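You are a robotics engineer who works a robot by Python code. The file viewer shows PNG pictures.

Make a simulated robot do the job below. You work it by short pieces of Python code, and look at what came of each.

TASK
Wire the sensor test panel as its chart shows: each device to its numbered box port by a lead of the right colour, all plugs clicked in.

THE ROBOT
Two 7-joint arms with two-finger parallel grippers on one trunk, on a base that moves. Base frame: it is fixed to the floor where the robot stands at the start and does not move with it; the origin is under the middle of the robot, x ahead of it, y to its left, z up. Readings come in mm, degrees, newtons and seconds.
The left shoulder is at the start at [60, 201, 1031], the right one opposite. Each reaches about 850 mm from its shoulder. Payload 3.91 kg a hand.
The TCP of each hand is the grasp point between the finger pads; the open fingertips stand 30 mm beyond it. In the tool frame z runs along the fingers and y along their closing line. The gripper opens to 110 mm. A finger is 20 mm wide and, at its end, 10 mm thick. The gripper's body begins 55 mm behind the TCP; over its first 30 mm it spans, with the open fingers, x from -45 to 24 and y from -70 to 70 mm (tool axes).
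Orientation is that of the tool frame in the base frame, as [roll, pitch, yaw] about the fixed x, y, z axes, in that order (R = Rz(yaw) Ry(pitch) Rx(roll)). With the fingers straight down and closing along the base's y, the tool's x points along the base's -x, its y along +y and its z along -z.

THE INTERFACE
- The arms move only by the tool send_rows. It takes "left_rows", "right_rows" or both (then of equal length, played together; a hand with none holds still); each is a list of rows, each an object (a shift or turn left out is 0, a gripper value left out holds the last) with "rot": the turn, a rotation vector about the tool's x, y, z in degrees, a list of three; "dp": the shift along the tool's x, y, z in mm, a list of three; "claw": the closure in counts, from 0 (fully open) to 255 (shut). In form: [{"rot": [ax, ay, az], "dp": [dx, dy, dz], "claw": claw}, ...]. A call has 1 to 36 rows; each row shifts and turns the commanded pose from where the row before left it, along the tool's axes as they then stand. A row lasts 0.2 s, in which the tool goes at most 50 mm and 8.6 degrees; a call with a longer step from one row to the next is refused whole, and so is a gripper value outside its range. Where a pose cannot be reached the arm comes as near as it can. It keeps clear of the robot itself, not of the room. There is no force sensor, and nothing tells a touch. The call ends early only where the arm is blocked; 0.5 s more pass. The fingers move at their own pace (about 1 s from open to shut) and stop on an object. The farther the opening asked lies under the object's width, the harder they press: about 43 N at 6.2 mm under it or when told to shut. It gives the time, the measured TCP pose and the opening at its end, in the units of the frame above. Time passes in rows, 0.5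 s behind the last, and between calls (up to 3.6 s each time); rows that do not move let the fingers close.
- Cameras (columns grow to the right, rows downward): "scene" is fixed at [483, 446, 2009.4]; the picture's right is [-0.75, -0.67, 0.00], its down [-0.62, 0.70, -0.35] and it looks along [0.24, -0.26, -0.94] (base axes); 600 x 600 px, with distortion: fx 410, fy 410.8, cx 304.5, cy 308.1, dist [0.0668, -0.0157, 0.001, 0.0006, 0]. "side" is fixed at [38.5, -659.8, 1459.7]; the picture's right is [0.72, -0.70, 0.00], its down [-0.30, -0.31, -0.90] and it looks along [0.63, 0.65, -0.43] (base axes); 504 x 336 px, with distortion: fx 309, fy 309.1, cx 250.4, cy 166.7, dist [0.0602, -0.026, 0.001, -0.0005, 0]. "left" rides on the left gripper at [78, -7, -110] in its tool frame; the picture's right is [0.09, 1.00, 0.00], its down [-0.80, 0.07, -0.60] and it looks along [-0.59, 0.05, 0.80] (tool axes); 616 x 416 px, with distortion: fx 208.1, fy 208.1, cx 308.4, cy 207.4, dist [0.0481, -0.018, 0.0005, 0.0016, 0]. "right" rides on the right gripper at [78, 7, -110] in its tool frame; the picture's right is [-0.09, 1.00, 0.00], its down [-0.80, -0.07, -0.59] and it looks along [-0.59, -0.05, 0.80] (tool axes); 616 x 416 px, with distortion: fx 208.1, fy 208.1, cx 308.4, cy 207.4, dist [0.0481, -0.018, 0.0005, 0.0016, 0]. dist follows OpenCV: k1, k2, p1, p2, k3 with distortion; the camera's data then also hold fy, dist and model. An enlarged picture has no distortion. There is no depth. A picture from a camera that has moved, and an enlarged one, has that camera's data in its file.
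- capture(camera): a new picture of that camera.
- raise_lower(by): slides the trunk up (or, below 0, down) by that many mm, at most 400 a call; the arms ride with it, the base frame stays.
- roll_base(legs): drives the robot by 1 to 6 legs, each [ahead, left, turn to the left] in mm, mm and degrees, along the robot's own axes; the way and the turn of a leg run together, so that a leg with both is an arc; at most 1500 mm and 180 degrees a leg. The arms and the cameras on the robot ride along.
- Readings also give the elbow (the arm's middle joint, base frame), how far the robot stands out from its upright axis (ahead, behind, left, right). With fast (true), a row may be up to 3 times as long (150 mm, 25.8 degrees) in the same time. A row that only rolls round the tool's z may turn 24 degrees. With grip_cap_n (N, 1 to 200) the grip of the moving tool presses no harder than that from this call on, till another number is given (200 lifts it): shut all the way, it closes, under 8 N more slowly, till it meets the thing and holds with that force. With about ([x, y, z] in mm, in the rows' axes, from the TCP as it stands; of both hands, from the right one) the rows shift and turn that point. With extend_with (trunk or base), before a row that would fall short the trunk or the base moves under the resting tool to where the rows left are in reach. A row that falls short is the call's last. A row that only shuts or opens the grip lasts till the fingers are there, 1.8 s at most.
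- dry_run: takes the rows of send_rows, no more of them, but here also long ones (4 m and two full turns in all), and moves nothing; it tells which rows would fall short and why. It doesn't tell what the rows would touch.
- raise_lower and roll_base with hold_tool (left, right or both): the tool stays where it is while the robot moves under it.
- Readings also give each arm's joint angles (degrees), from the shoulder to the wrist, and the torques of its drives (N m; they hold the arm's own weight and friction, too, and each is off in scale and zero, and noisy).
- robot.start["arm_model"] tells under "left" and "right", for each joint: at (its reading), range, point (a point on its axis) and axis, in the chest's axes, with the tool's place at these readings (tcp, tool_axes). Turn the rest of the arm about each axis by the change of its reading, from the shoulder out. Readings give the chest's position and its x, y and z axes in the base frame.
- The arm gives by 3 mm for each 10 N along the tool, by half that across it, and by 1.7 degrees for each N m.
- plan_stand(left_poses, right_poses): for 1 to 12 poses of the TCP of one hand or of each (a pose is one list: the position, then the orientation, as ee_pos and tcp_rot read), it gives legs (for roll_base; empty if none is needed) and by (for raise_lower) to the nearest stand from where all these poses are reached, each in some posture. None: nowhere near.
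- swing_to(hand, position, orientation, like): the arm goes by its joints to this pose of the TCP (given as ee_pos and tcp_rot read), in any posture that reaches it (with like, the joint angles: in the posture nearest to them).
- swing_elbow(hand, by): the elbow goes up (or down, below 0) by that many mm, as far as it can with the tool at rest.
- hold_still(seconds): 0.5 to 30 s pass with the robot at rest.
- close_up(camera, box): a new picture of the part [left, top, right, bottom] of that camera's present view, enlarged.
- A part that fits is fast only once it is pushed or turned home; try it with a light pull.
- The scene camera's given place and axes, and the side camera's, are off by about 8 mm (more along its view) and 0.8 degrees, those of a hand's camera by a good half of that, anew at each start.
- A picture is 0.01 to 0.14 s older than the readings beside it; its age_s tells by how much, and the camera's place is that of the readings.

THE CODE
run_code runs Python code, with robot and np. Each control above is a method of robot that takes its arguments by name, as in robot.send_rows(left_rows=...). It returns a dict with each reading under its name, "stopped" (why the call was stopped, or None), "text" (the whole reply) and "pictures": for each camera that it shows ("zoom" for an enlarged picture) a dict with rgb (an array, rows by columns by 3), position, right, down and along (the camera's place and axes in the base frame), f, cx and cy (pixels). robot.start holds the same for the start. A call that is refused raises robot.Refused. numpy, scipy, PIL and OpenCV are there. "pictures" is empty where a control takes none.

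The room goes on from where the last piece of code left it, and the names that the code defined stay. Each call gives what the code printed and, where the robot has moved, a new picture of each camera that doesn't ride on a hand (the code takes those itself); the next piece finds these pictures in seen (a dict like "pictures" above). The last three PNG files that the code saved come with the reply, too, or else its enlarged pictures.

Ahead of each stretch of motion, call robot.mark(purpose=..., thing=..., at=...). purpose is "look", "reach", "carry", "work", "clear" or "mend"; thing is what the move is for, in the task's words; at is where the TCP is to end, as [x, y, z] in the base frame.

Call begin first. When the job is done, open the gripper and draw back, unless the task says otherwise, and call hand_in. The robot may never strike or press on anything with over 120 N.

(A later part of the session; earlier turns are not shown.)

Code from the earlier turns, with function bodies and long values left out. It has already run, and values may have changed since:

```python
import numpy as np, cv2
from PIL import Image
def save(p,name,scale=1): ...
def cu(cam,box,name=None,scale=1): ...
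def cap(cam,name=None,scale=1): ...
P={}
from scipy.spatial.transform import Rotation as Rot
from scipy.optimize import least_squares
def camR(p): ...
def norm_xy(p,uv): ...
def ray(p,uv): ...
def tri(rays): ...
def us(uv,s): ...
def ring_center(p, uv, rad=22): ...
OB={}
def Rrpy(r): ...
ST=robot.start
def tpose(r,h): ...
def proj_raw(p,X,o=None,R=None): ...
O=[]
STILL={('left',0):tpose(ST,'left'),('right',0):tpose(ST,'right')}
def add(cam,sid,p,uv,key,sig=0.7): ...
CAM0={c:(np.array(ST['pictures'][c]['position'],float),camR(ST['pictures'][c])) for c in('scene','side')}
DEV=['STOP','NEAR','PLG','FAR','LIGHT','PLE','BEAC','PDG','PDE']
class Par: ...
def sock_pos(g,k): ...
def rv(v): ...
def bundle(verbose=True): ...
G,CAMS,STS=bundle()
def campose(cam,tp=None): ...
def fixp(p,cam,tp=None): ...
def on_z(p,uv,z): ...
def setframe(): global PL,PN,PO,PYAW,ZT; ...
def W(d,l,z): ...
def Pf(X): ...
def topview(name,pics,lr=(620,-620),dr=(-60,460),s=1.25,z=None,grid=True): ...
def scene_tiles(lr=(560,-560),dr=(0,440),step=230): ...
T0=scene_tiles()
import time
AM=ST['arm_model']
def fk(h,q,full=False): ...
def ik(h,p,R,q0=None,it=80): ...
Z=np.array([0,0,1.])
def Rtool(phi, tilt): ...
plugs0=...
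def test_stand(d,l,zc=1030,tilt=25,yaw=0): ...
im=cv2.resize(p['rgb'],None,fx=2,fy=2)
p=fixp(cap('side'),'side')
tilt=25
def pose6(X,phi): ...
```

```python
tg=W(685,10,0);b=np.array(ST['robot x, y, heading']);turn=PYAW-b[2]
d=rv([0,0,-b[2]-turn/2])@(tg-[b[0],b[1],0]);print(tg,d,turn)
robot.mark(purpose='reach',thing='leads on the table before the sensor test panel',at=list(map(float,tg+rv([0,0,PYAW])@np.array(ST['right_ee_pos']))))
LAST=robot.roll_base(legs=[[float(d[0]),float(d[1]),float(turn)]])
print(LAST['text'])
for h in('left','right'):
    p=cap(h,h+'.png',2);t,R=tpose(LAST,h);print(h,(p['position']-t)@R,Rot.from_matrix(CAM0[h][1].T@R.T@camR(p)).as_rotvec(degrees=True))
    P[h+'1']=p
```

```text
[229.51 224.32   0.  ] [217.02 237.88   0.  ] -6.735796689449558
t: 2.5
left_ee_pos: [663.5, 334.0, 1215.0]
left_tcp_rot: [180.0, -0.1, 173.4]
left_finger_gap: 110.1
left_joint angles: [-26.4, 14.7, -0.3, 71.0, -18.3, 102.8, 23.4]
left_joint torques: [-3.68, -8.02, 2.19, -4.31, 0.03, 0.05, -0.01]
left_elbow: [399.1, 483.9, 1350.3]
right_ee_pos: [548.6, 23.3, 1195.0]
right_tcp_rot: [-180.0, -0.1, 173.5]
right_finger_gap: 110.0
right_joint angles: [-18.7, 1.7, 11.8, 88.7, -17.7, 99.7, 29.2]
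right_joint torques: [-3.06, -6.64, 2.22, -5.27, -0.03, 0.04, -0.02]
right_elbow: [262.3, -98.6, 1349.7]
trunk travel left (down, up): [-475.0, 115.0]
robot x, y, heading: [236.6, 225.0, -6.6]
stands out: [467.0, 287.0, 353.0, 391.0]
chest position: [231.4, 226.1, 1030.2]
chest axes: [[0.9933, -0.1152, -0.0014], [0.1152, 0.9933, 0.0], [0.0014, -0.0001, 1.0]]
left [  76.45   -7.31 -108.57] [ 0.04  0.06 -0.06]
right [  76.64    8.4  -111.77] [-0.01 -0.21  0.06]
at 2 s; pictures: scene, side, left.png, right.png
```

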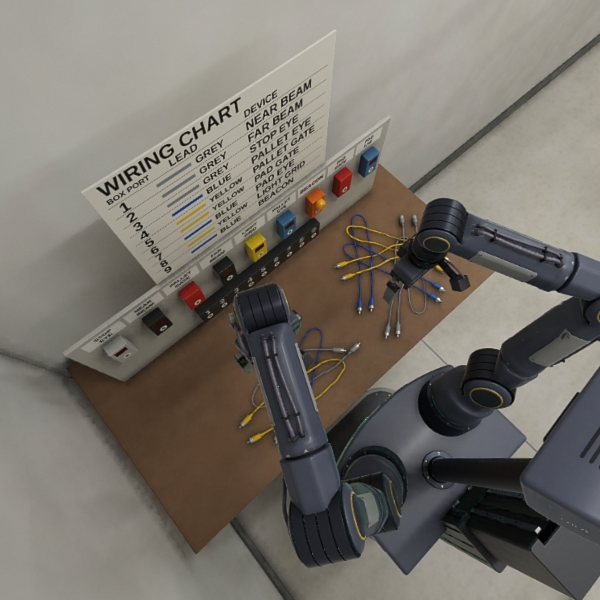

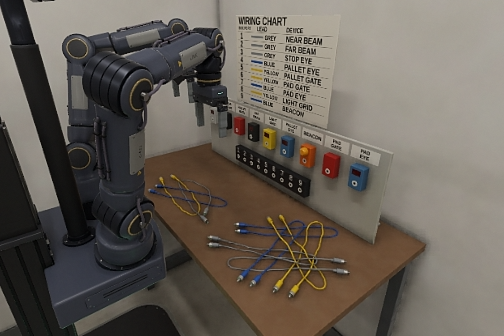

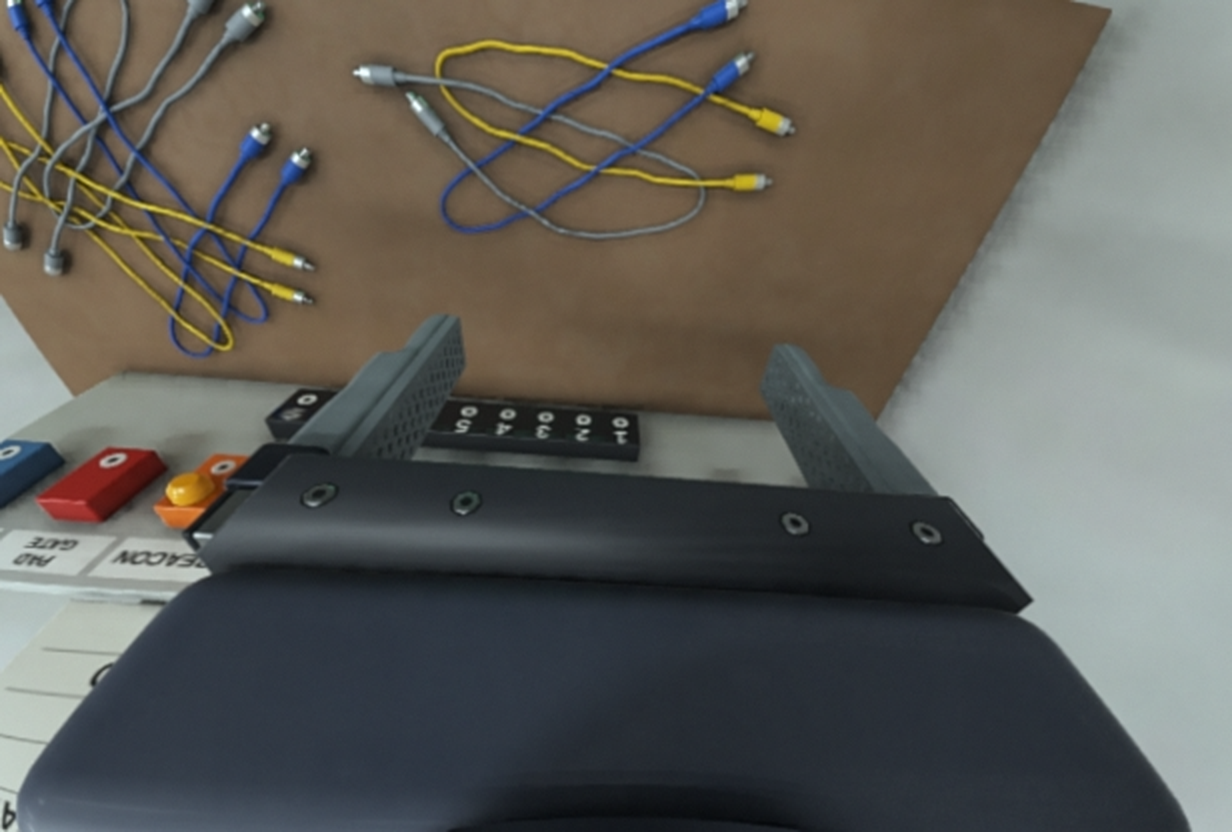

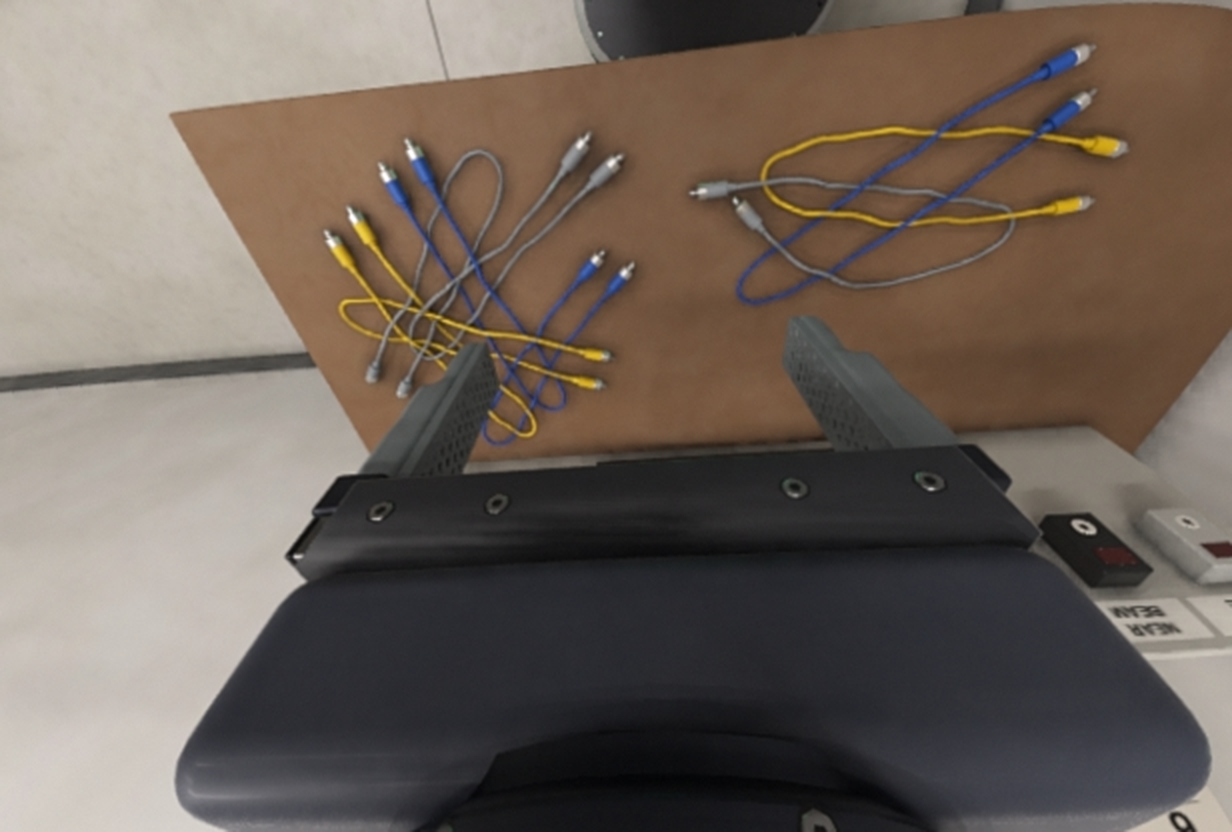

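```python
def toolpose(h,p=None):
    # average the TCP reading and the hand camera's own pose reading
    t,R=tpose(LAST,h)
    if p is None: p=cap(h)
    R2=camR(p)@CAM0[h][1].T; Rm=Rot.from_matrix([R,R2]).mean().as_matrix()
    t2=np.array(p['position'])-Rm@CAM0[h][0]
    return (t+t2)/2,Rm
TP={h:toolpose(h) for h in('left','right')}
def zoom_at(cam,X,tp=None,w=None):
    base=fixp(ST['pictures'][cam],cam,tp); c=proj_raw(base,X)[0]
    H,Wd=base['rgb'].shape[:2]; w=Wd/6 if w is None else w; hh=w*H/Wd
    x0=np.clip(c[0]-w/2,0,Wd-w);y0=np.clip(c[1]-hh/2,0,H-hh)
    return fixp(cu(cam,[int(round(x0)),int(round(y0)),int(round(x0+w)),int(round(y0+hh))]),cam,tp)
def crop(p,X,half=100,s=2):
    c=proj_raw(p,X)[0];M=np.array([[s,0,half*s-c[0]*s],[0,s,half*s-c[1]*s]])
    return cv2.warpAffine(p['rgb'],M,(2*half*s,2*half*s),flags=cv2.INTER_CUBIC),M
row=[];row2=[]
for k in('Y3a','B3a','G3b'):
    X=W(*plugs0[k][:2],ZT);p=zoom_at('left',X,TP['left']);row.append(crop(p,X,80,3)[0])
for k in('Y1b','B2b','G1a'):
    X=W(*plugs0[k][:2],ZT);p=zoom_at('right',X,TP['right']);row2.append(crop(p,X,80,3)[0])
Image.fromarray(np.vstack([np.hstack(row),np.hstack(row2)])).save('a.png')
p=zoom_at('left',sock_pos(G,'3'),TP['left']);save(p,'b.png',1.6);print(p['f'])
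```

```text
1241.5
at 2 s; pictures: a.png, b.png
```

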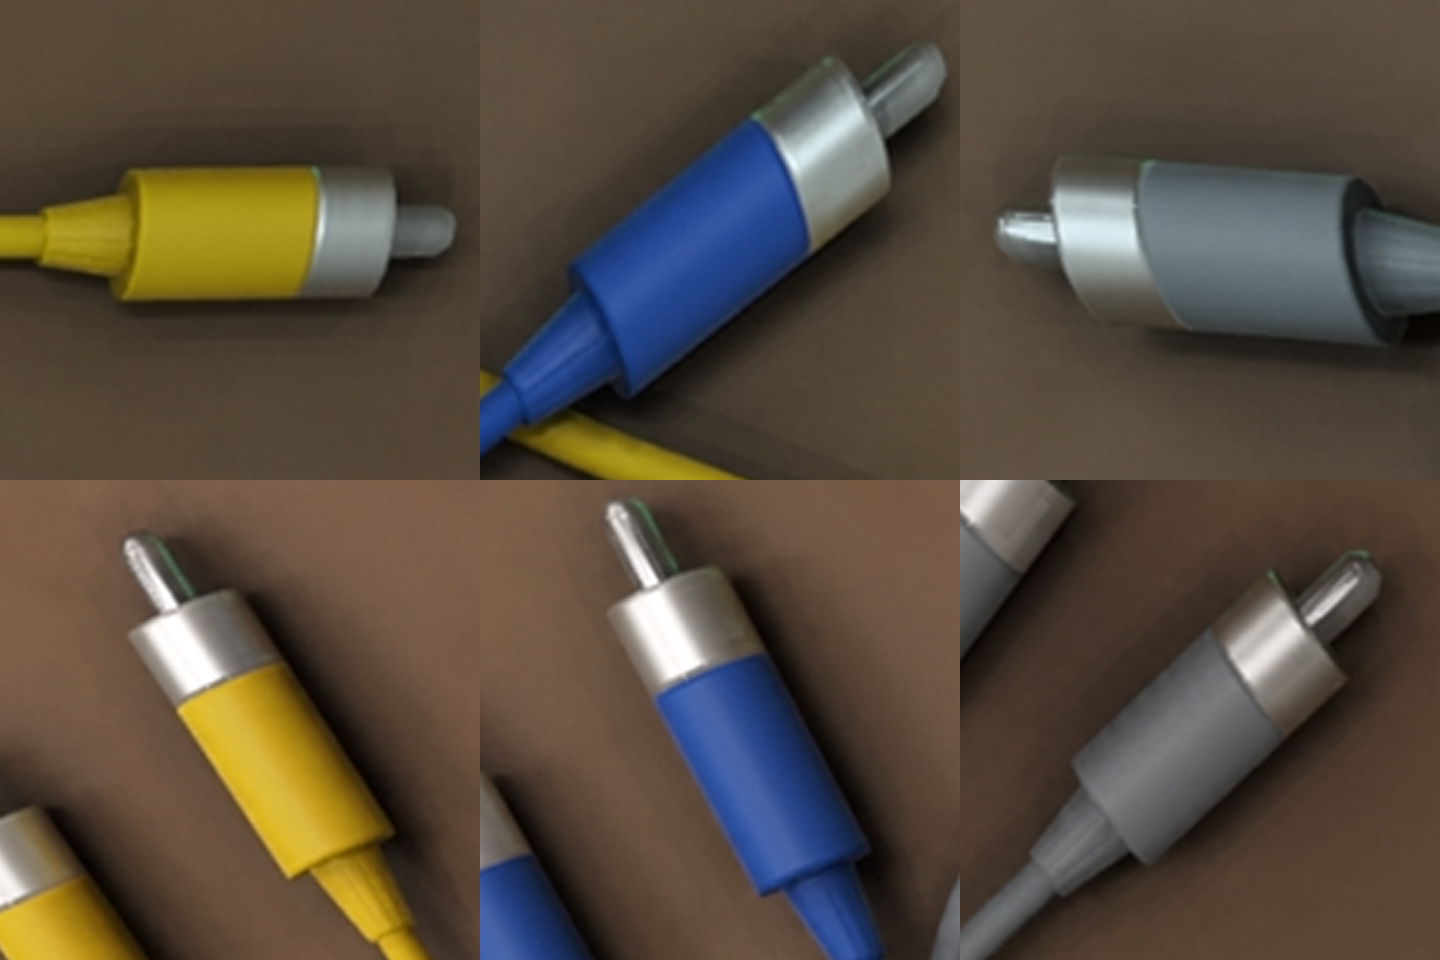

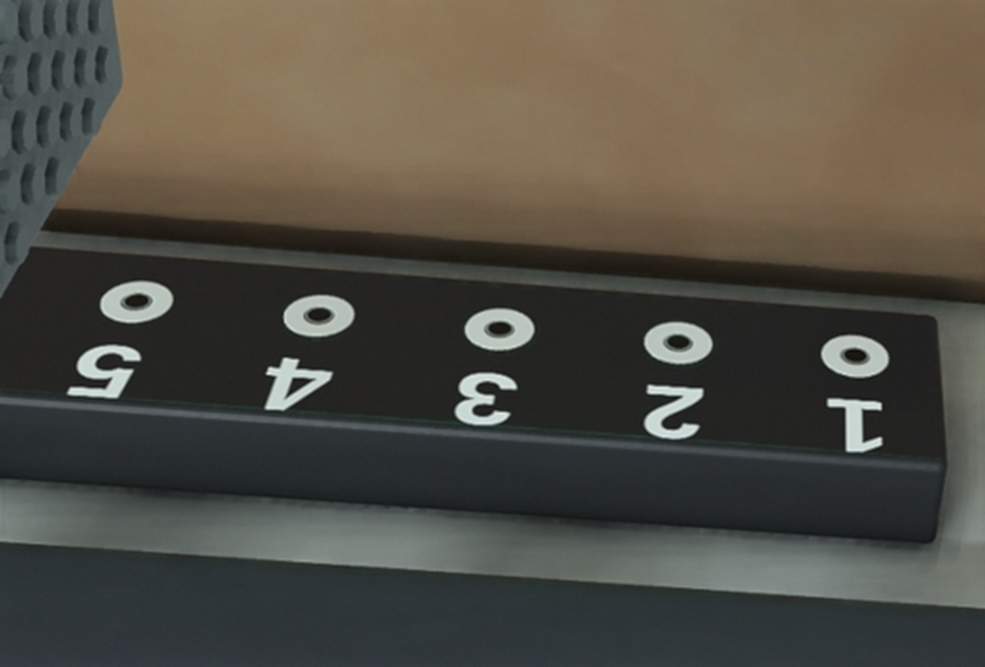

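```python
from scipy.ndimage import map_coordinates,gaussian_filter
DIM=dict(R=7.25,Lc=9.,Lb=30.,rp=2.7,Lp=10.,r1=4.5,r2=2.9,Lr=10.)
def unit(v): v=np.array(v,float);return v/np.linalg.norm(v,axis=-1,keepdims=True)
def plug_samples(C,a,o,D):
    w=o-C;wp=w-(w@a)*a;dist=np.linalg.norm(wp);e1=wp/dist;e2=np.cross(a,e1)
    X=[];T=[]
    def side(s0,s1,r0,r1,n):
        for sg in(1,-1):
            f=np.linspace(0,1,n)[:,None];r=r0+(r1-r0)*f;s=s0+(s1-s0)*f
            sl=(r1-r0)/(s1-s0); c=np.clip((r+sl*(w@a-s))/dist,-.95,.95);nn=c*e1+sg*np.sqrt(1-c*c)*e2
            X.append(C+s*a+r*nn);T.append(a+sl*nn)
    def circ(s,r,a0,a1,n):
        t=np.radians(np.linspace(a0,a1,n))[:,None]
        X.append(C+s*a+r*(np.cos(t)*e1+np.sin(t)*e2));T.append(-np.sin(t)*e1+np.cos(t)*e2)
    side(-D['Lb']+1.5,-1.5,D['R'],D['R'],16)
    side(1,D['Lp']-D['rp'],D['rp'],D['rp'],5)
    side(-D['Lb']-D['Lr']+1,-D['Lb']-1,D['r2']+(D['r1']-D['r2'])/D['Lr'],D['r1']-(D['r1']-D['r2'])/D['Lr'],4)
    circ(-D['Lc'],D['R'],-72,72,14)
    circ(0,D['R']-.15,-165,165,26);circ(-D['Lb'],D['R']-.15,-165,165,26)
    c=C+a*(D['Lp']-D['rp']);v=unit(o-c);f1=unit(a-(a@v)*v);f2=np.cross(v,f1);t=np.radians(np.linspace(-75,75,9))[:,None]
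    X.append(c+D['rp']*(np.cos(t)*f1+np.sin(t)*f2));T.append(-np.sin(t)*f1+np.cos(t)*f2)
    return np.vstack(X),unit(np.vstack(T))
def plug_visible(X,C,a,o,D,boxes=()):
    v=unit(o-X);ts=np.arange(.8,45,.6);Q=X[:,None]+v[:,None]*ts[None,:,None]
    s=(Q-C)@a;r=np.linalg.norm(Q-C-s[...,None]*a,axis=2)
    hid=(s<-.2)&(s>-D['Lb']+.2)&(r<D['R']-.4)|(s>=0)&(s<D['Lp']-D['rp'])&(r<D['rp']-.4)|(s<-D['Lb'])&(s>-D['Lb']-D['Lr'])&(r<D['r2']+(D['r1']-D['r2'])*(s+D['Lb']+D['Lr'])/D['Lr']-.4)|(s<-D['Lb']-D['Lr'])&(s>-70)&(r<2.5)
    vis=~hid.any(1)
    for (t,R,lo,hi) in boxes:
        x=(X-t)@R;d=v@R;d=np.where(np.abs(d)<1e-9,1e-9,d);t0=(lo-x)/d;t1=(hi-x)/d
        tn=np.minimum(t0,t1).max(1);tf=np.maximum(t0,t1).min(1);vis&=~((tn<tf)&(tf>0))
    return vis
def prep(p):
    if 'F' not in p: p['F']=np.stack([gaussian_filter((p['rgb'][...,i].astype(np.float32)/255)**.7,0.8) for i in range(3)])
    return p['F']
def edge_search(p,uv,n,k):
    F=prep(p);ts=np.arange(-k-1,k+1.01,.5);Q=uv[:,None]+n[:,None]*ts[None,:,None]
    tg=np.stack([-n[:,1],n[:,0]],1)[:,None]
    V=sum(np.stack([map_coordinates(F[i],[(Q+j*tg)[...,1],(Q+j*tg)[...,0]],order=1,mode='nearest') for i in range(3)],-1) for j in(-1,0,1))/3
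    g=np.linalg.norm(V[:,2:]-V[:,:-2],axis=2);t=ts[1:-1]
    sc=g*np.exp(-.5*(t/(k*.9))**2);i=np.clip(sc.argmax(1),1,len(t)-2);r=np.arange(len(i))
    a,b,c=g[r,i-1],g[r,i],g[r,i+1];den=a-2*b+c;off=np.where(den<-1e-6,.5*(a-c)/np.minimum(den,-1e-6),0).clip(-1,1)
    H,Wd=F.shape[1:];ins=(uv[:,0]>3)&(uv[:,0]<Wd-4)&(uv[:,1]>3)&(uv[:,1]<H-4)
    return t[i]+.5*off,b*ins
def normals(p,X,T):
    uv=proj_raw(p,X);t=unit(proj_raw(p,X+T*.1)-uv);return uv,np.stack([-t[:,1],t[:,0]],1)
def match(p,C,a,D,kmm):
    o=np.array(p['position']);X,T=plug_samples(C,a,o,D);vis=plug_visible(X,C,a,o,D,p.get('boxes',()))
    uv,n=normals(p,X,T);sc=p['f']/((C-o)@p['along']);k=max(2,round(kmm*sc))
    off,g=edge_search(p,uv,n,k);w=np.clip((g-.012)/.04,0,1)*vis
    return uv+n*off[:,None],n,w,sc
def fit_plug(pics,x0,posefn,prior=None,D=None,ks=(3,2.2,1.5,1,.7,.5)):
    D=D or DIM;x=np.array(x0,float);x00=x.copy()
    for kmm in ks:
        C,a=posefn(x);M=[match(p,C,a,D,kmm) for p in pics]
        def res(y):
            C,a=posefn(y);out=[]
            for p,(m,n,w,sc) in zip(pics,M):
                X,_=plug_samples(C,a,np.array(p['position']),D);out.append(((proj_raw(p,X)-m)*n).sum(1)*w)
            if prior is not None: out.append(prior(y))
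            return np.concatenate(out)
        s=least_squares(res,x,loss='cauchy',f_scale=max(.6,kmm*M[0][3]*.2),max_nfev=15);x=s.x
    nw=sum((m[2]>.5).sum() for m in M);r=s.fun[:sum(len(m[2]) for m in M)][np.concatenate([m[2] for m in M])>.5]
    return x,dict(n=int(nw),med=float(np.median(np.abs(r))) if nw else 99,good=int((np.abs(r)<1).sum()))
def tablepose(x):   # d,l of the body's middle, z, heading, pitch
    ph=np.radians(PYAW+x[3]);pt=np.radians(x[4]);a=np.array([np.cos(ph)*np.cos(pt),np.sin(ph)*np.cos(pt),np.sin(pt)])
    return W(x[0],x[1],x[2])+a*15,a
def draw_plug(p,C,a,half=None,size=400,D=None):
    D=D or DIM;o=np.array(p['position']);sc=p['f']/((C-o)@p['along']);half=half or 34*sc;s=size/2/half
    c=proj_raw(p,C-a*14)[0];M=np.array([[s,0,size/2-c[0]*s],[0,s,size/2-c[1]*s]])
    im=cv2.warpAffine(p['rgb'],M,(size,size),flags=cv2.INTER_CUBIC);im=(255*(im/255.)**.8).astype(np.uint8)
    X,_=plug_samples(C,a,o,D);vis=plug_visible(X,C,a,o,D,p.get('boxes',()))
    for u in proj_raw(p,X[vis])*s+M[:,2]: cv2.circle(im,(int(u[0]*8),int(u[1]*8)),10,(255,0,0),-1,cv2.LINE_AA,3)
    return im
def best_pic(pics,X):
    b=None
    for p in pics:
        u=proj_raw(p,X)[0];H,Wd=p['rgb'].shape[:2];m=min(u[0],Wd-u[0],u[1],H-u[1])
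        if 'dist' not in p and(b is None or m>b[0]): b=(m,p)
    return b[1]
FIT={};tiles=[]
for k,(d,l,ph) in plugs0.items():
    X=W(d,l,ZT);FIT[k]={}
    views={'scene':best_pic(T0,X),'side':zoom_at('side',X)}
    for h in('left','right'): views[h]=zoom_at(h,X,TP[h])
    s=k
    for c,p in views.items():
        x,q=fit_plug([p],[d,l,ph],lambda y:tablepose([y[0],y[1],ZT,y[2],0]))
        FIT[k][c]=(p,x,q);s+='  %s %s %d/%d'%(c[:2],np.round(x,1),q['good'],q['n'])
    print(s)
    if k in('Y2a','G1a','B2b'): tiles.append(np.hstack([draw_plug(p,*tablepose([x[0],x[1],ZT,x[2],0]),size=360) for p,x,q in FIT[k].values()]))
Image.fromarray(np.vstack(tiles)).save('a.png')
```

```text
Y2a  sc [ 109.3 -222.4   69.3] 87/109  si [ 107.6 -219.7   67.7] 67/101  le [ 109.9 -224.    70.7] 58/75  ri [ 108.8 -220.8   70.7] 84/107
Y2b  sc [ 152.6 -207.1   70.6] 86/106  si [ 151.8 -205.1   70.1] 66/104  le [ 153.2 -209.2   72.3] 44/77  ri [ 152.3 -205.7   71.5] 80/110
B1a  sc [ 251.3 -167.   133. ] 83/109  si [ 250.8 -166.   133.9] 93/106  le [ 250.8 -164.9  134.4] 70/94  ri [ 251.2 -166.1  134.4] 73/102
B1b  sc [ 269.8 -199.8  131.6] 83/107  si [ 269.5 -199.   132.1] 88/106  le [ 270.1 -200.3  134.8] 18/30  ri [ 269.7 -198.8  132.6] 66/103
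G1a  sc [ 363.4 -173.5  123.8] 83/108  si [ 363.4 -173.1  123.8] 86/96  le [ 362.5 -171.4  124.1] 45/99  ri [ 363.1 -172.9  124.3] 64/100
G1b  sc [ 380.8 -201.8  131.8] 83/108  si [ 380.7 -201.3  132. ] 81/98  le [ 379.9 -199.9  132.9] 31/39  ri [ 380.2 -201.2  132.4] 63/99
B2b  sc [ 384.8 -362.4  191.7] 83/103  si [ 385.  -361.   196.6] 85/110  le [ 383.8 -360.5  192.3] 44/49  ri [ 383.8 -361.   192.8] 66/106
B2a  sc [ 367.6 -397.2  192.2] 89/105  si [ 368.  -396.2  195.4] 85/102  le [ 366.  -394.3  191.2] 55/90  ri [ 366.5 -395.7  192.7] 63/99
Y1b  sc [ 331.7 -449.4  192.7] 82/101  si [ 330.4 -446.9  199.3] 65/101  le [ 330.3 -447.6  191.5] 40/68  ri [ 330.4 -448.2  194.3] 77/102
Y1a  sc [ 309.5 -485.7  192.4] 96/115  si [ 309.8 -484.8  195.6] 79/103  le [ 309.7 -476.4  165.7] 11/15  ri [ 308.1 -484.3  194.3] 75/104
G2a  sc [ 123.6 -487.2  -39.3] 70/103  si [ 122.9 -484.8  -37.8] 54/98  le [ 122.2 -484.9  -34.7] 41/74  ri [ 122.2 -485.1  -40.3] 58/90
G2b  sc [ 151.5 -519.4  -38.8] 65/93  si [ 151.8 -517.9  -36.5] 40/88  le [ 150.6 -517.3  -34.9] 34/73  ri [ 150.2 -517.4  -39.1] 47/88
G3a  sc [ 308.5  -22.6 -136.5] 76/108  si [ 308.   -21.2 -134.5] 70/91  le [ 307.9  -20.8 -135.1] 54/99  ri [ 308.6  -22.3 -134.7] 61/102
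G3b  sc [335.6 -62.6 -87.7] 71/100  si [335.3 -60.7 -89.4] 73/94  le [335.2 -61.  -87.3] 53/86  ri [336.  -62.2 -88.4] 55/96
Y3a  sc [283.9 309.   96.1] 100/113  si [283.  310.   95.4] 83/103  le [284.8 309.8  96.3] 58/105  ri [285.4 308.3  96.3] 62/104
Y3b  sc [336.8 317.5  77.1] 97/111  si [336.8 317.4  76.6] 86/95  le [337.4 318.1  77.3] 72/109  ri [338.2 316.2  77.3] 70/103
B3a  sc [369.5 265.8 130. ] 97/111  si [368.7 266.9 129.2] 89/105  le [369.9 266.3 130.6] 55/105  ri [370.4 264.7 130.8] 58/105
B3b  sc [408.5 245.  113.5] 100/110  si [408.2 245.1 112.9] 86/106  le [408.7 245.3 114.3] 63/87  ri [409.2 243.4 113.8] 72/105
at 2 s; pictures: a.png
```

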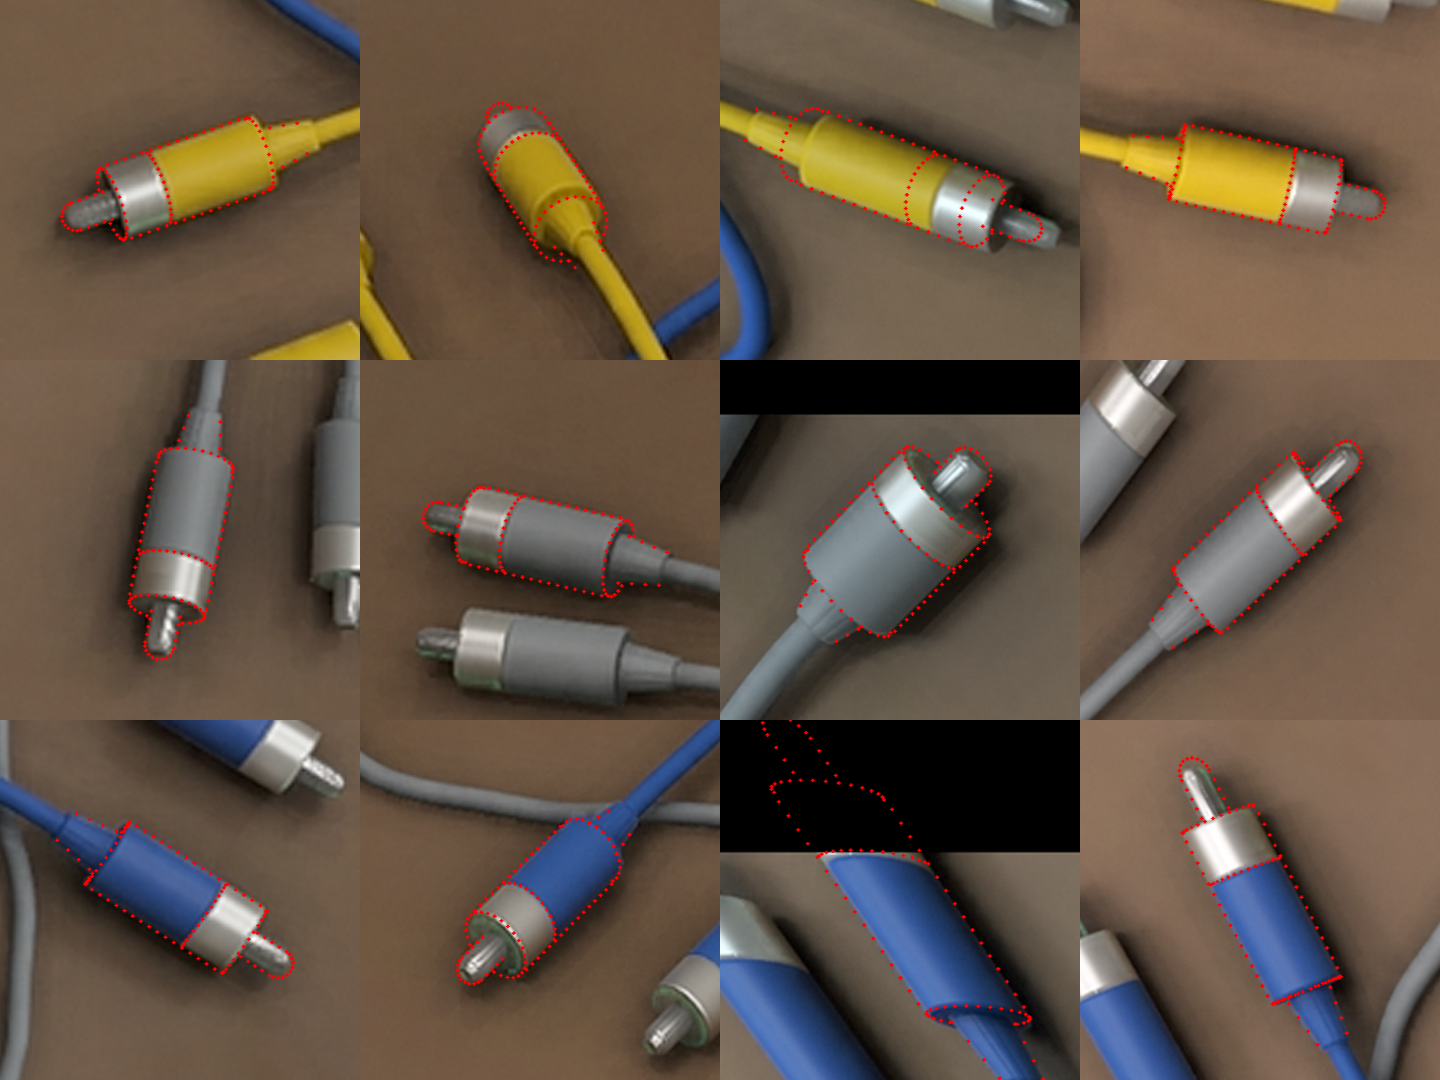

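```python
use=[('Y2a','right'),('Y2b','right'),('B1a','right'),('B1b','right'),('G1a','right'),('B2a','right'),('Y1b','right'),('Y1a','right'),('Y3a','left'),('Y3b','left'),('B3a','left'),('G3b','left'),('G3a','left'),('B1a','left'),('Y3a','right'),('B3a','right')]
keys=list(DIM);xs=np.array([list(FIT[k][c][1])+[0] for k,c in use])
tp5=lambda y:tablepose([y[0],y[1],ZT,y[2],y[3]])
for kmm in(1.2,.8,.6,.5):
    M=[match(FIT[k][c][0],*tp5(x),DIM,kmm) for (k,c),x in zip(use,xs)]
    def res(y):
        D=dict(zip(keys,y[:8]));out=[]
        for (k,c),x,(m,n,w,sc) in zip(use,y[8:].reshape(-1,4),M):
            p=FIT[k][c][0];X,_=plug_samples(*tp5(x),np.array(p['position']),D);out.append(((proj_raw(p,X)-m)*n).sum(1)*w)
        return np.concatenate(out+[[y[7]-10]])
    s=least_squares(res,np.r_[[DIM[k] for k in keys],xs.ravel()],loss='cauchy',f_scale=.7,max_nfev=8)
    DIM=dict(zip(keys,map(float,s.x[:8])));xs=s.x[8:].reshape(-1,4);print({k:round(v,2) for k,v in DIM.items()})
print(xs[:,3])
```

```text
{'R': 6.91, 'Lc': 8.91, 'Lb': 29.79, 'rp': 2.51, 'Lp': 9.14, 'r1': 4.5, 'r2': 2.94, 'Lr': 10.01}
{'R': 6.9, 'Lc': 8.97, 'Lb': 29.84, 'rp': 2.5, 'Lp': 9.13, 'r1': 4.48, 'r2': 2.93, 'Lr': 9.97}
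{'R': 6.9, 'Lc': 8.97, 'Lb': 29.83, 'rp': 2.48, 'Lp': 9.14, 'r1': 4.48, 'r2': 2.92, 'Lr': 10.0}
{'R': 6.9, 'Lc': 8.98, 'Lb': 29.82, 'rp': 2.47, 'Lp': 9.16, 'r1': 4.48, 'r2': 2.92, 'Lr': 10.0}
[-5.32 -2.68 -0.45 -0.4  -4.55 -3.77 -6.74 -1.76  0.17  1.49 -1.19 -1.64 -2.22 -1.09 -0.54 -0.49]
at 2 s; pictures: none, as the robot has not moved
```

```python
DIM=dict(R=6.95,Lc=9.,Lb=30.,rp=2.5,Lp=9.2,r1=4.5,r2=2.93,Lr=10.)
def ring_pts(S,r,n=48):
    t=np.linspace(0,2*np.pi,n,endpoint=False)[:,None];return S+r*(np.cos(t)*PL+np.sin(t)*Z),-np.sin(t)*PL+np.cos(t)*Z
def box_vis(X,o,boxes):
    v=unit(o-X);vis=np.ones(len(X),bool)
    for (t,R,lo,hi) in boxes:
        x=(X-t)@R;d=v@R;d=np.where(np.abs(d)<1e-9,1e-9,d);t0=(lo-x)/d;t1=(hi-x)/d
        tn=np.minimum(t0,t1).max(1);tf=np.maximum(t0,t1).min(1);vis&=~((tn<tf)&(tf>0))
    return vis
RR=9.5
def fit_ring(p,S,free_r=True,mask=None,search=7):
    # centre of a socket's pale ring within the socket plane
    o=np.array(p['position']);F=prep(p).min(0);sc=p['f']/((S-o)@p['along'])
    def val(X): u=proj_raw(p,X);return map_coordinates(F,[u[:,1],u[:,0]],order=1,mode='nearest')
    def visf(X):
        v=box_vis(X,o,p.get('boxes',()));u=proj_raw(p,X);v&=(u[:,0]>4)&(u[:,0]<F.shape[1]-5)&(u[:,1]>4)&(u[:,1]<F.shape[0]-5)
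        return v if mask is None else v&mask(X)
    best=(-9,0,0);v=visf(ring_pts(S,RR)[0])
    if v.sum()<12: return None
    for a in np.arange(-search,search+.1,.7):
        for b in np.arange(-search,search+.1,.7):
            c=S+a*PL+b*Z;s=(val(ring_pts(c,RR-1)[0])-val(ring_pts(c,RR+1)[0]))[v].mean()
            if s>best[0]: best=(s,a,b)
    x=np.array([best[1],best[2],RR])
    for kmm in(1.3,.8,.6):
        X,T=ring_pts(S+x[0]*PL+x[1]*Z,x[2]);uv,n=normals(p,X,T);off,g=edge_search(p,uv,n,max(2,round(kmm*sc)))
        w=np.clip((g-.008)/.03,0,1)*visf(X);m=uv+n*off[:,None]
        s=least_squares(lambda y:np.r_[((proj_raw(p,ring_pts(S+y[0]*PL+y[1]*Z,y[2])[0])-m)*n).sum(1)*w,(y[2]-RR)*(.1 if free_r else 100)],x,loss='cauchy',f_scale=.5);x=s.x
    r=np.abs(s.fun[:-1][w>.5])
    return S+x[0]*PL+x[1]*Z,x[2],int((r<.7).sum())
O=[o for o in O if o[4][0] not in('T','S')]
for h in('left','right'): STILL[h,1]=TP[h]
def addX(cam,sid,p,X,key,sig): add(cam,sid,p,proj_raw(p,X)[0],key,sig)
old={'left':[fixp(P[n],'left',STS['left',0]) for n in('L0a','L0b')],'right':[fixp(P['R0a'],'right',STS['right',0])]}
PITCH={}
for k in plugs0:
    x0=FIT[k]['scene'][1];vs=[(c,(c,1) if c in TP else None,FIT[k][c][0]) for c in FIT[k]]+[(h,(h,0),best_pic(old[h],W(*x0[:2],ZT))) for h in old]
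    out=[]
    for c,sid,p in vs:
        best=None
        for dd in([0,0],[0,2.5],[-2,1.5]):
            x,q=fit_plug([p],[x0[0]+dd[0],x0[1]+dd[1],x0[2],-2],tp5,prior=lambda y:[(y[3]+2)/2,(y[2]-x0[2])/2],ks=(2,1.2,.7,.5))
            if best is None or q['good']>best[1]['good']: best=(x,q)
        x,q=best
        if q['good']>=70: addX(c,sid,p,W(x[0],x[1],ZT),('T',k),0.5);out.append((c,x))
    PITCH[k]=np.median([x[3] for c,x in out]);print(k,len(out),np.round([x[3] for c,x in out],1),end=' | ')
for k in DEV+list('123456789'):
    S=sock_pos(G,k);s=k
    vs=[('scene' if n[0]=='s' else 'side',None,fixp(P[n],'scene' if n[0]=='s' else 'side')) for n,c in OB[k]]
    if k in('1','2','3','4','5','9','BEAC','PDG'): vs.append(('left',('left',1),zoom_at('left',S,TP['left'])))
    if k in('STOP','NEAR'): vs.append(('right',('right',1),zoom_at('right',S,TP['right'])))
    for c,sid,p in vs:
        f=fit_ring(p,S)
        if f and f[2]>=30: addX(c,sid,p,f[0],('S',k),0.35)
        if f: s+='  %s %s r%.2f n%d'%(c[:2],np.round(Pf(f[0])-Pf(S),1)[1:],f[1],f[2])
    print(s)
```

```text
Y2a 5 [-11.8  -6.1  -7.1  -5.5  -4.5] | Y2b 5 [-3.6 -3.8 -4.5 -2.6 -1.6] | B1a 6 [-0.3 -1.6 -0.6 -0.5 -0.8 -6.1] | B1b 5 [-0.2 -1.2 -0.5  0.  -6.3] | G1a 6 [-0.3 -0.7 -0.3 -4.8 -0.7 -1.4] | G1b 5 [-0.7 -0.8 -6.5 -1.5 -2.1] | B2b 5 [-6.9 -3.2 -5.6 -6.3 -3.3] | B2a 6 [-5.3 -1.9 -3.2 -4.1 -6.2 -2. ] | Y1b 5 [-8.6 -5.5 -7.3 -7.7 -5.5] | Y1a 5 [-2.2 -2.  -1.7 -7.6 -1.8] | G2a 5 [-6.5 -5.9 -6.1 -6.1 -6.3] | G2b 6 [-8.  -7.6 -7.6 -7.4 -7.6 -7.9] | G3a 5 [-2.6 -2.6 -2.9 -1.  -1.9] | G3b 5 [-4.1 -2.2 -2.2 -8.1 -2.1] | Y3a 4 [-0.9 -1.2 -0.6 -0.9] | Y3b 5 [ 1.2 -0.1  0.7  0.3  0.3] | B3a 5 [-2.9 -1.  -1.8 -1.1 -1.8] | B3b 5 [-1.8  0.4  0.4 -0.1 -0.3] | STOP  sc [ 0.  -0.1] r9.39 n48  si [0.  0.2] r9.26 n38  ri [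 4.6 -3.1] r9.46 n48
NEAR  sc [ 0.  -0.1] r9.59 n48  si [-0.1 -0.2] r9.49 n48  ri [ 3.5 -2.9] r9.61 n48
PLG  sc [-0.  -0.1] r9.60 n48  sc [-0. -0.] r9.60 n48  si [-0.  -0.1] r9.45 n48
FAR  sc [-0. -0.] r9.59 n48  si [ 0.  -0.2] r9.48 n48
LIGHT  sc [-0.1 -0. ] r9.63 n48  si [ 0.1 -0. ] r9.52 n48  si [0.1 0.1] r9.51 n48
PLE  sc [-0.  0.] r9.50 n48  sc [-0.1  0. ] r9.50 n48  si [ 0. -0.] r9.49 n48  si [0.2 0. ] r9.47 n48
BEAC  sc [ 0.3 -0.5] r9.12 n40  si [ 0.1 -0. ] r9.50 n48  si [ 0.2 -0. ] r9.51 n48  le [ 3.2 -1.2] r9.49 n48
PDG  sc [0.  0.1] r9.55 n48  si [ 0.1 -0. ] r9.50 n48  le [ 3.9 -0.7] r9.48 n48
PDE  sc [0. 0.] r9.49 n48  si [ 0. -0.] r9.47 n48
1  sc [ 0.  -0.1] r9.57 n48  sc [ 0.  -0.2] r9.59 n48  si [ 0. -0.] r9.48 n48  le [ 2.2 -2.8] r9.66 n48
2  sc [ 0.  -0.1] r9.59 n48  si [-0. -0.] r9.49 n48  le [ 2.1 -2.6] r9.65 n48
3  sc [-0.  -0.1] r9.60 n48  si [-0. -0.] r9.53 n48  le [ 2.  -2.2] r9.63 n48
4  sc [ 0.  -0.1] r9.58 n48  si [0.1 0. ] r9.53 n48  le [ 2. -2.] r9.62 n48
5  sc [-0.  -0.1] r9.62 n48  si [ 0.  -0.1] r9.49 n48  le [ 2.1 -1.7] r9.62 n48
6  sc [ 0.  -0.1] r9.58 n48  si [ 0.2 -0.1] r9.51 n48
7  sc [ 0. -0.] r9.57 n48  si [ 0.1 -0.1] r9.52 n48
8  sc [ 0. -0.] r9.59 n48  sc [ 0. -0.] r9.56 n48  si [ 0.1 -0.1] r9.52 n48
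9  sc [ 0. -0.] r9.60 n48  si [ 0.1 -0.1] r9.48 n48  le [ 3.1 -0.9] r9.58 n48
at 2 s; pictures: 127_zoom.png, 128_zoom.png, 129_zoom.png
```

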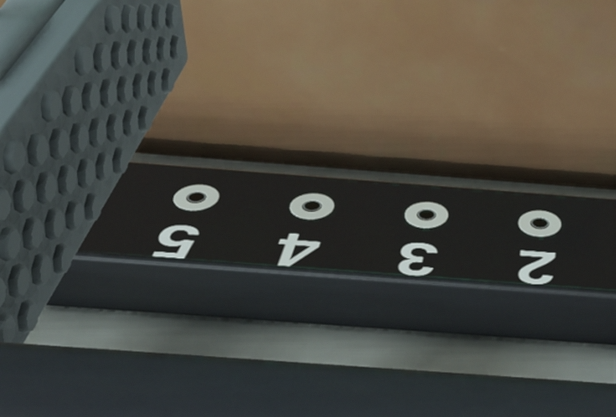

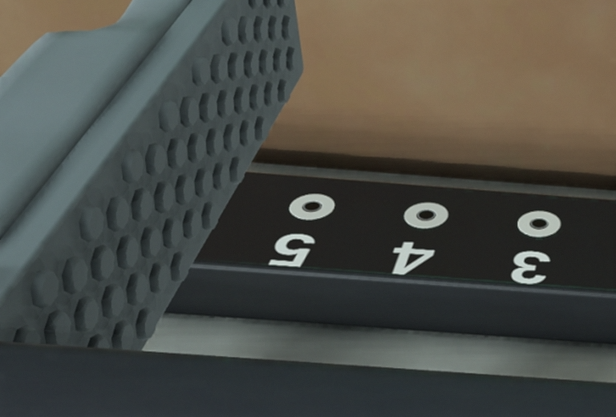

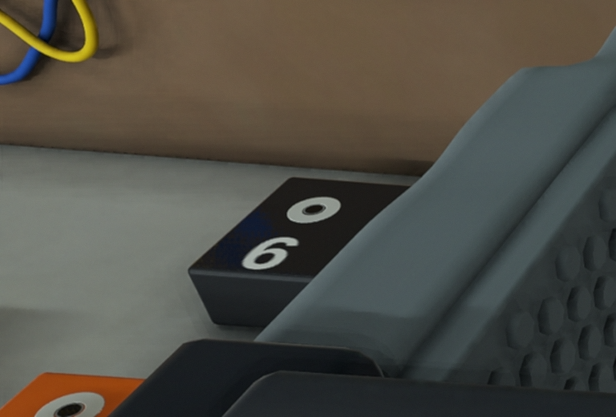

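```python
def bundle(verbose=True):
    global G,CAMS,STS
    pr=Par()
    for c in('scene','side'): pr.add(c,np.zeros(6),[8,8,12,.8,.8,.8])
    for c in('left','right'): pr.add(c,np.zeros(6),[4.5,4.5,6,.45,.45,.45])
    for k in STILL: pr.add(('st',k),np.zeros(6),[.9,.9,.9,.1,.1,.1])
    pr.add('panel',[909,133,-6.8,877,1002,50,105,0,0],[1e3,1e3,10,1e3,1e3,.02,.04,.1,.3]); pr.add('ztip',[807]); pr.add('fc',[9.7,55,29.8],[.5,.2,.4]); pr.add('scr',[24.5,45,25,-64],[1,1e3,1e3,10])
    for o in O:
        if o[4][0]=='T' and o[4] not in pr.idx: pr.add(o[4],[650,0,15*abs(np.sin(np.radians(PITCH[o[4][1]])))],[1e5,1e5,0.4])
    x0=np.array(pr.x);pri=np.array(pr.pri)
    groups={}
    for i,o in enumerate(O): groups.setdefault((o[0],o[1]),[]).append(i)
    XY=np.array([o[2] for o in O]);SG=np.array([o[3] for o in O])[:,None];keys=list({o[4] for o in O});ki=np.array([keys.index(o[4]) for o in O]);intool=np.array([o[4][0] in'CW' for o in O])
    rod=lambda v:cv2.Rodrigues(np.radians(v))[0]
    def unpack(x):
        g=lambda k:x[pr.idx[k]]
        cams={c:(CAM0[c][0]+CAM0[c][1]@g(c)[:3],CAM0[c][1]@rod(g(c)[3:])) for c in CAM0}
        st={k:(STILL[k][0]+g(('st',k))[:3],rod(g(('st',k))[3:])@STILL[k][1]) for k in STILL}
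        return g,cams,st
    def res(x):
        g,cams,st=unpack(x);K=[]
        for key in keys:
            if key[0]=='C': w=g('fc');X=[key[1]*w[0],key[2]*w[1],w[2]]
            elif key[0]=='W': w=g('scr');X=[w[0],[-w[1],-w[2],w[2],w[1]][key[1]],w[3]]
            elif key[0]=='S': X=sock_pos(g,key[1])
            elif key[0]=='T': X=g(key)+[0,0,g('ztip')[0]]
            elif key[0]=='F': t,Rt=st[key[1],key[2]];X=t+Rt@np.array(key[3],float)
            K.append(X)
        X=np.array(K)[ki];out=np.zeros((len(O),2))
        for (cam,sid),ii in groups.items():
            Y=X[ii]
            if sid is not None: t,Rt=st[sid];Y=np.where(intool[ii][:,None],Y,(Y-t)@Rt)
            c=(Y-cams[cam][0])@cams[cam][1];out[ii]=c[:,:2]/c[:,2:]
        return np.concatenate([((out-XY)/SG).ravel(),(x-x0)/pri])
    s=least_squares(res,x0,x_scale='jac',max_nfev=12)
    s=least_squares(res,s.x,loss='cauchy',f_scale=2.5,x_scale='jac',max_nfev=25)
    G,CAMS,STS=unpack(s.x); r=s.fun[:2*len(O)].reshape(-1,2);setframe()
    sd=np.sqrt(np.diag(np.linalg.inv(s.jac.T@s.jac)))
    if verbose:
        print('rms',np.sqrt((r**2).mean()),'med',np.median(np.abs(r)))
        for k in pr.idx:
            if k[0]!='T': print(k,G(k),sd[pr.idx[k]])
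        print([(o[0],o[4][1],np.round(e,1)) for o,e in zip(O,r) if np.abs(e).max()>3])
t0=time.time();bundle();print(time.time()-t0)
print(CAMS['left'][0],CAMS['right'][0])
```

```text
rms 0.3727136853876965 med 0.1982806614939929
scene [-5.45  8.81 12.1  -0.63  0.84 -0.2 ] [1.18 1.12 0.85 0.06 0.06 0.06]
side [ 2.85  1.38 -0.92 -0.22  0.09 -0.24] [1.15 0.95 0.78 0.04 0.06 0.05]
left [-0.59  2.46  7.23  0.3   0.25 -0.23] [0.16 0.33 0.63 0.09 0.05 0.03]
right [-5.74  3.41  0.26 -0.06 -0.71 -0.15] [0.09 0.34 0.65 0.09 0.05 0.03]
('st', ('left', 0)) [-0.15  0.89  0.07  0.02 -0.01  0.01] [0.61 0.63 0.53 0.05 0.08 0.06]
('st', ('right', 0)) [ 0.49 -0.19 -0.31 -0.    0.01  0.09] [0.66 0.65 0.63 0.07 0.08 0.07]
('st', ('left', 1)) [-0.26 -0.34 -0.03  0.01 -0.   -0.05] [0.59 0.56 0.52 0.04 0.07 0.06]
('st', ('right', 1)) [-0.09 -0.31  0.38 -0.    0.03 -0.07] [0.53 0.53 0.5  0.04 0.07 0.06]
panel [907.38 134.17  -6.69 872.73 997.84  50.   105.     0.03   0.07] [0.67 0.67 0.06 0.89 0.87 0.02 0.03 0.06 0.15]
ztip [804.94] [0.8]
fc [ 9.59 55.16 29.65] [0.09 0.21 0.4 ]
scr [ 23.79  44.73  24.55 -63.92] [0.71 0.66 0.36 0.81]
[]
1.4779150485992432
[  71.7    -7.04 -105.65] [  75.61    1.02 -111.79]
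at 2 s; pictures: none, as the robot has not moved
```

```python
ZTAB=ZT-7.0
CMD={h:STS[h,1] for h in('left','right')};PHI={'left':0.,'right':0.};CLAW={'left':0,'right':0}
R00=np.diag([-1.,1,-1])
def q2R(q): return rv([0,0,PYAW+q[3]])@rv([0,-q[4],0])@rv([q[5],0,0])@R00
def R2q(t,R,ref):
    a=Rot.from_matrix(R@R00).as_euler('ZYX',degrees=True);ph=a[0]-PYAW;ph+=360*round((ref-ph)/360)
    return np.r_[Pf(t),ph,-a[1],a[2]]
def qpose(q): return W(*q[:3]),q2R(q)
def qnow(h): return R2q(*CMD[h],PHI[h])
def curve(wps,blend=60):
    wps=[np.array(w,float) for w in wps];pts=[wps[0]]
    L=lambda a,b:max(np.linalg.norm((a-b)[:3]),np.abs((a-b)[3:]).max()*2,1e-6)
    for i in range(1,len(wps)-1):
        a,b,c=wps[i-1:i+2];bl=blend[i-1] if hasattr(blend,'__len__') else blend
        p0=b+(a-b)*min(.5 if i>1 else .8,bl/L(a,b));p2=b+(c-b)*min(.5 if i<len(wps)-2 else .8,bl/L(b,c))
        pts+=list(np.linspace(pts[-1],p0,30)[1:]);t=np.linspace(0,1,30)[1:,None];pts+=list((1-t)**2*p0+2*t*(1-t)*b+t*t*p2)
    pts+=list(np.linspace(pts[-1],wps[-1],30)[1:]);return np.array(pts)
def sample(pts,v=42,w=7.8,vend=None,acc=3):
    Rs=Rot.from_matrix([q2R(q) for q in pts]);da=np.degrees((Rs[:-1].inv()*Rs[1:]).magnitude());dp=np.linalg.norm(np.diff(pts[:,:3],axis=0),axis=1)
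    s=np.r_[0,np.cumsum(np.maximum(np.maximum(dp/v,da/w),1e-9))];n=1
    while True:
        pr=np.minimum(1,np.minimum((np.arange(n)+1)/acc,(n-np.arange(n))/(vend or acc)))
        if pr.sum()>=s[-1]: break
        n+=1
    u=np.cumsum(pr)/pr.sum()*s[-1]
    return np.stack([np.interp(u,s,pts[:,i]) for i in range(6)],1)
def mkrows(h,qs,claws=None):
    t,R=CMD[h];rows=[]
    for i,q in enumerate(qs):
        t1,R1=qpose(q);r={'dp':[round(float(x),3) for x in (t1-t)@R],'rot':[round(float(x),4) for x in Rot.from_matrix(R.T@R1).as_rotvec(degrees=True)]}
        if claws is not None and claws[i] is not None: r['claw']=int(claws[i])
        rows.append(r);t,R=t1,R1
    return rows
def gap2claw(g): return int(round(255*(1-g/110)))
def dry(h,qs):
    out=robot.dry_run(**{h+'_rows':mkrows(h,qs[:36])});return out['text']
LOG=[]
def send(plans,free=True,show=True,**kw):
    # plans: {hand:(qs,claws)}
    global LAST
    n=max(len(v[0]) for v in plans.values());PL_={}
    for h,(qs,cl) in plans.items():
        cl=list(cl) if cl is not None else [None]*len(qs)
        PL_[h]=(list(qs)+[qs[-1]]*(n-len(qs)),cl+[None]*(n-len(qs)))
    for i in range(0,n,36):
        LAST=robot.send_rows(**{h+'_rows':mkrows(h,qs[i:i+36],cl[i:i+36]) for h,(qs,cl) in PL_.items()},**kw)
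        for h,(qs,cl) in PL_.items():
            q=qs[i:i+36][-1];CMD[h]=qpose(q);PHI[h]=q[3]
        if LAST['stopped']:
            print('STOPPED',LAST['text'])
            for h in PL_: CMD[h]=toolpose(h)
            for h in PL_: TP[h]=CMD[h]
            return False
    for h in PL_:
        m=toolpose(h);t,R=CMD[h];e=R2q(*m,PHI[h])-qnow(h);LOG.append((h,qnow(h),e,LAST[h+'_joint angles'],LAST[h+'_joint torques']))
        if show: print(h,'t',LAST['t'],'rows',n,'q',np.round(qnow(h),1),'err',np.round(e,1),'gap',LAST[h+'_finger_gap'],'J',np.round(LAST[h+'_joint angles']).astype(int))
        if free: CMD[h]=qpose(qnow(h)+.25*e)
        TP[h]=qpose(qnow(h)+(.33 if free else .7)*e)
    return True
def mark(purpose,thing,q): robot.mark(purpose=purpose,thing=thing,at=[round(float(x),1) for x in W(*q[:3])])
def grasp_q(x,tilt=25,s=27,clear=0.7):
    # x: d,l,z,heading,pitch of the plug; the fingers' lowest corner goes s mm behind the collar's face, just over the table
    C,a=tablepose(x);R=q2R([0,0,0,x[3],tilt,0]);X=C-a*s;X[2]=max(ZTAB+clear,X[2]-10.5)
    return np.r_[Pf(X-R@[9.8,0,29.7]),x[3],tilt,0]
def find_plug(d,l,ph,cams=('scene','side'),name=None,pitch=-2):
    X=W(d,l,ZT);ps=[zoom_at(c,X,TP.get(c)) for c in cams]
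    f=lambda y:tablepose([y[0],y[1],ZT+15*abs(np.sin(np.radians(y[3])))+y[4],y[2],y[3]])
    y,q=fit_plug(ps,[d,l,ph,pitch,0],f,prior=lambda y:[(y[3]+2)/4,y[4]*2])
    x=np.array([y[0],y[1],ZT+15*abs(np.sin(np.radians(y[3])))+y[4],y[2],y[3]])
    if name: Image.fromarray(np.hstack([draw_plug(p,*tablepose(x)) for p in ps])).save(name)
    print('plug',np.round(x,1),q);return x
xp=find_plug(*plugs0['Y2a'],name='a.png')
h='right';qg=grasp_q(xp);qa=qg+[0,0,55,0,0,0];print(qnow(h),qg)
qs=sample(curve([qnow(h),qa+[10,0,60,-8,-3,0],qa]));print(len(qs),dry(h,qs))
```

```text
plug [ 111.1 -222.3  806.7   66.4   -7. ] {'n': 211, 'med': 0.29741901115923824, 'good': 184}
[ 342.81 -151.62 1196.26    0.02   -0.13   -0.07] [ 117.31 -236.6   829.7    66.39   25.      0.  ]
12 every row is in reach
at 2 s; pictures: scene, side, a.png
```

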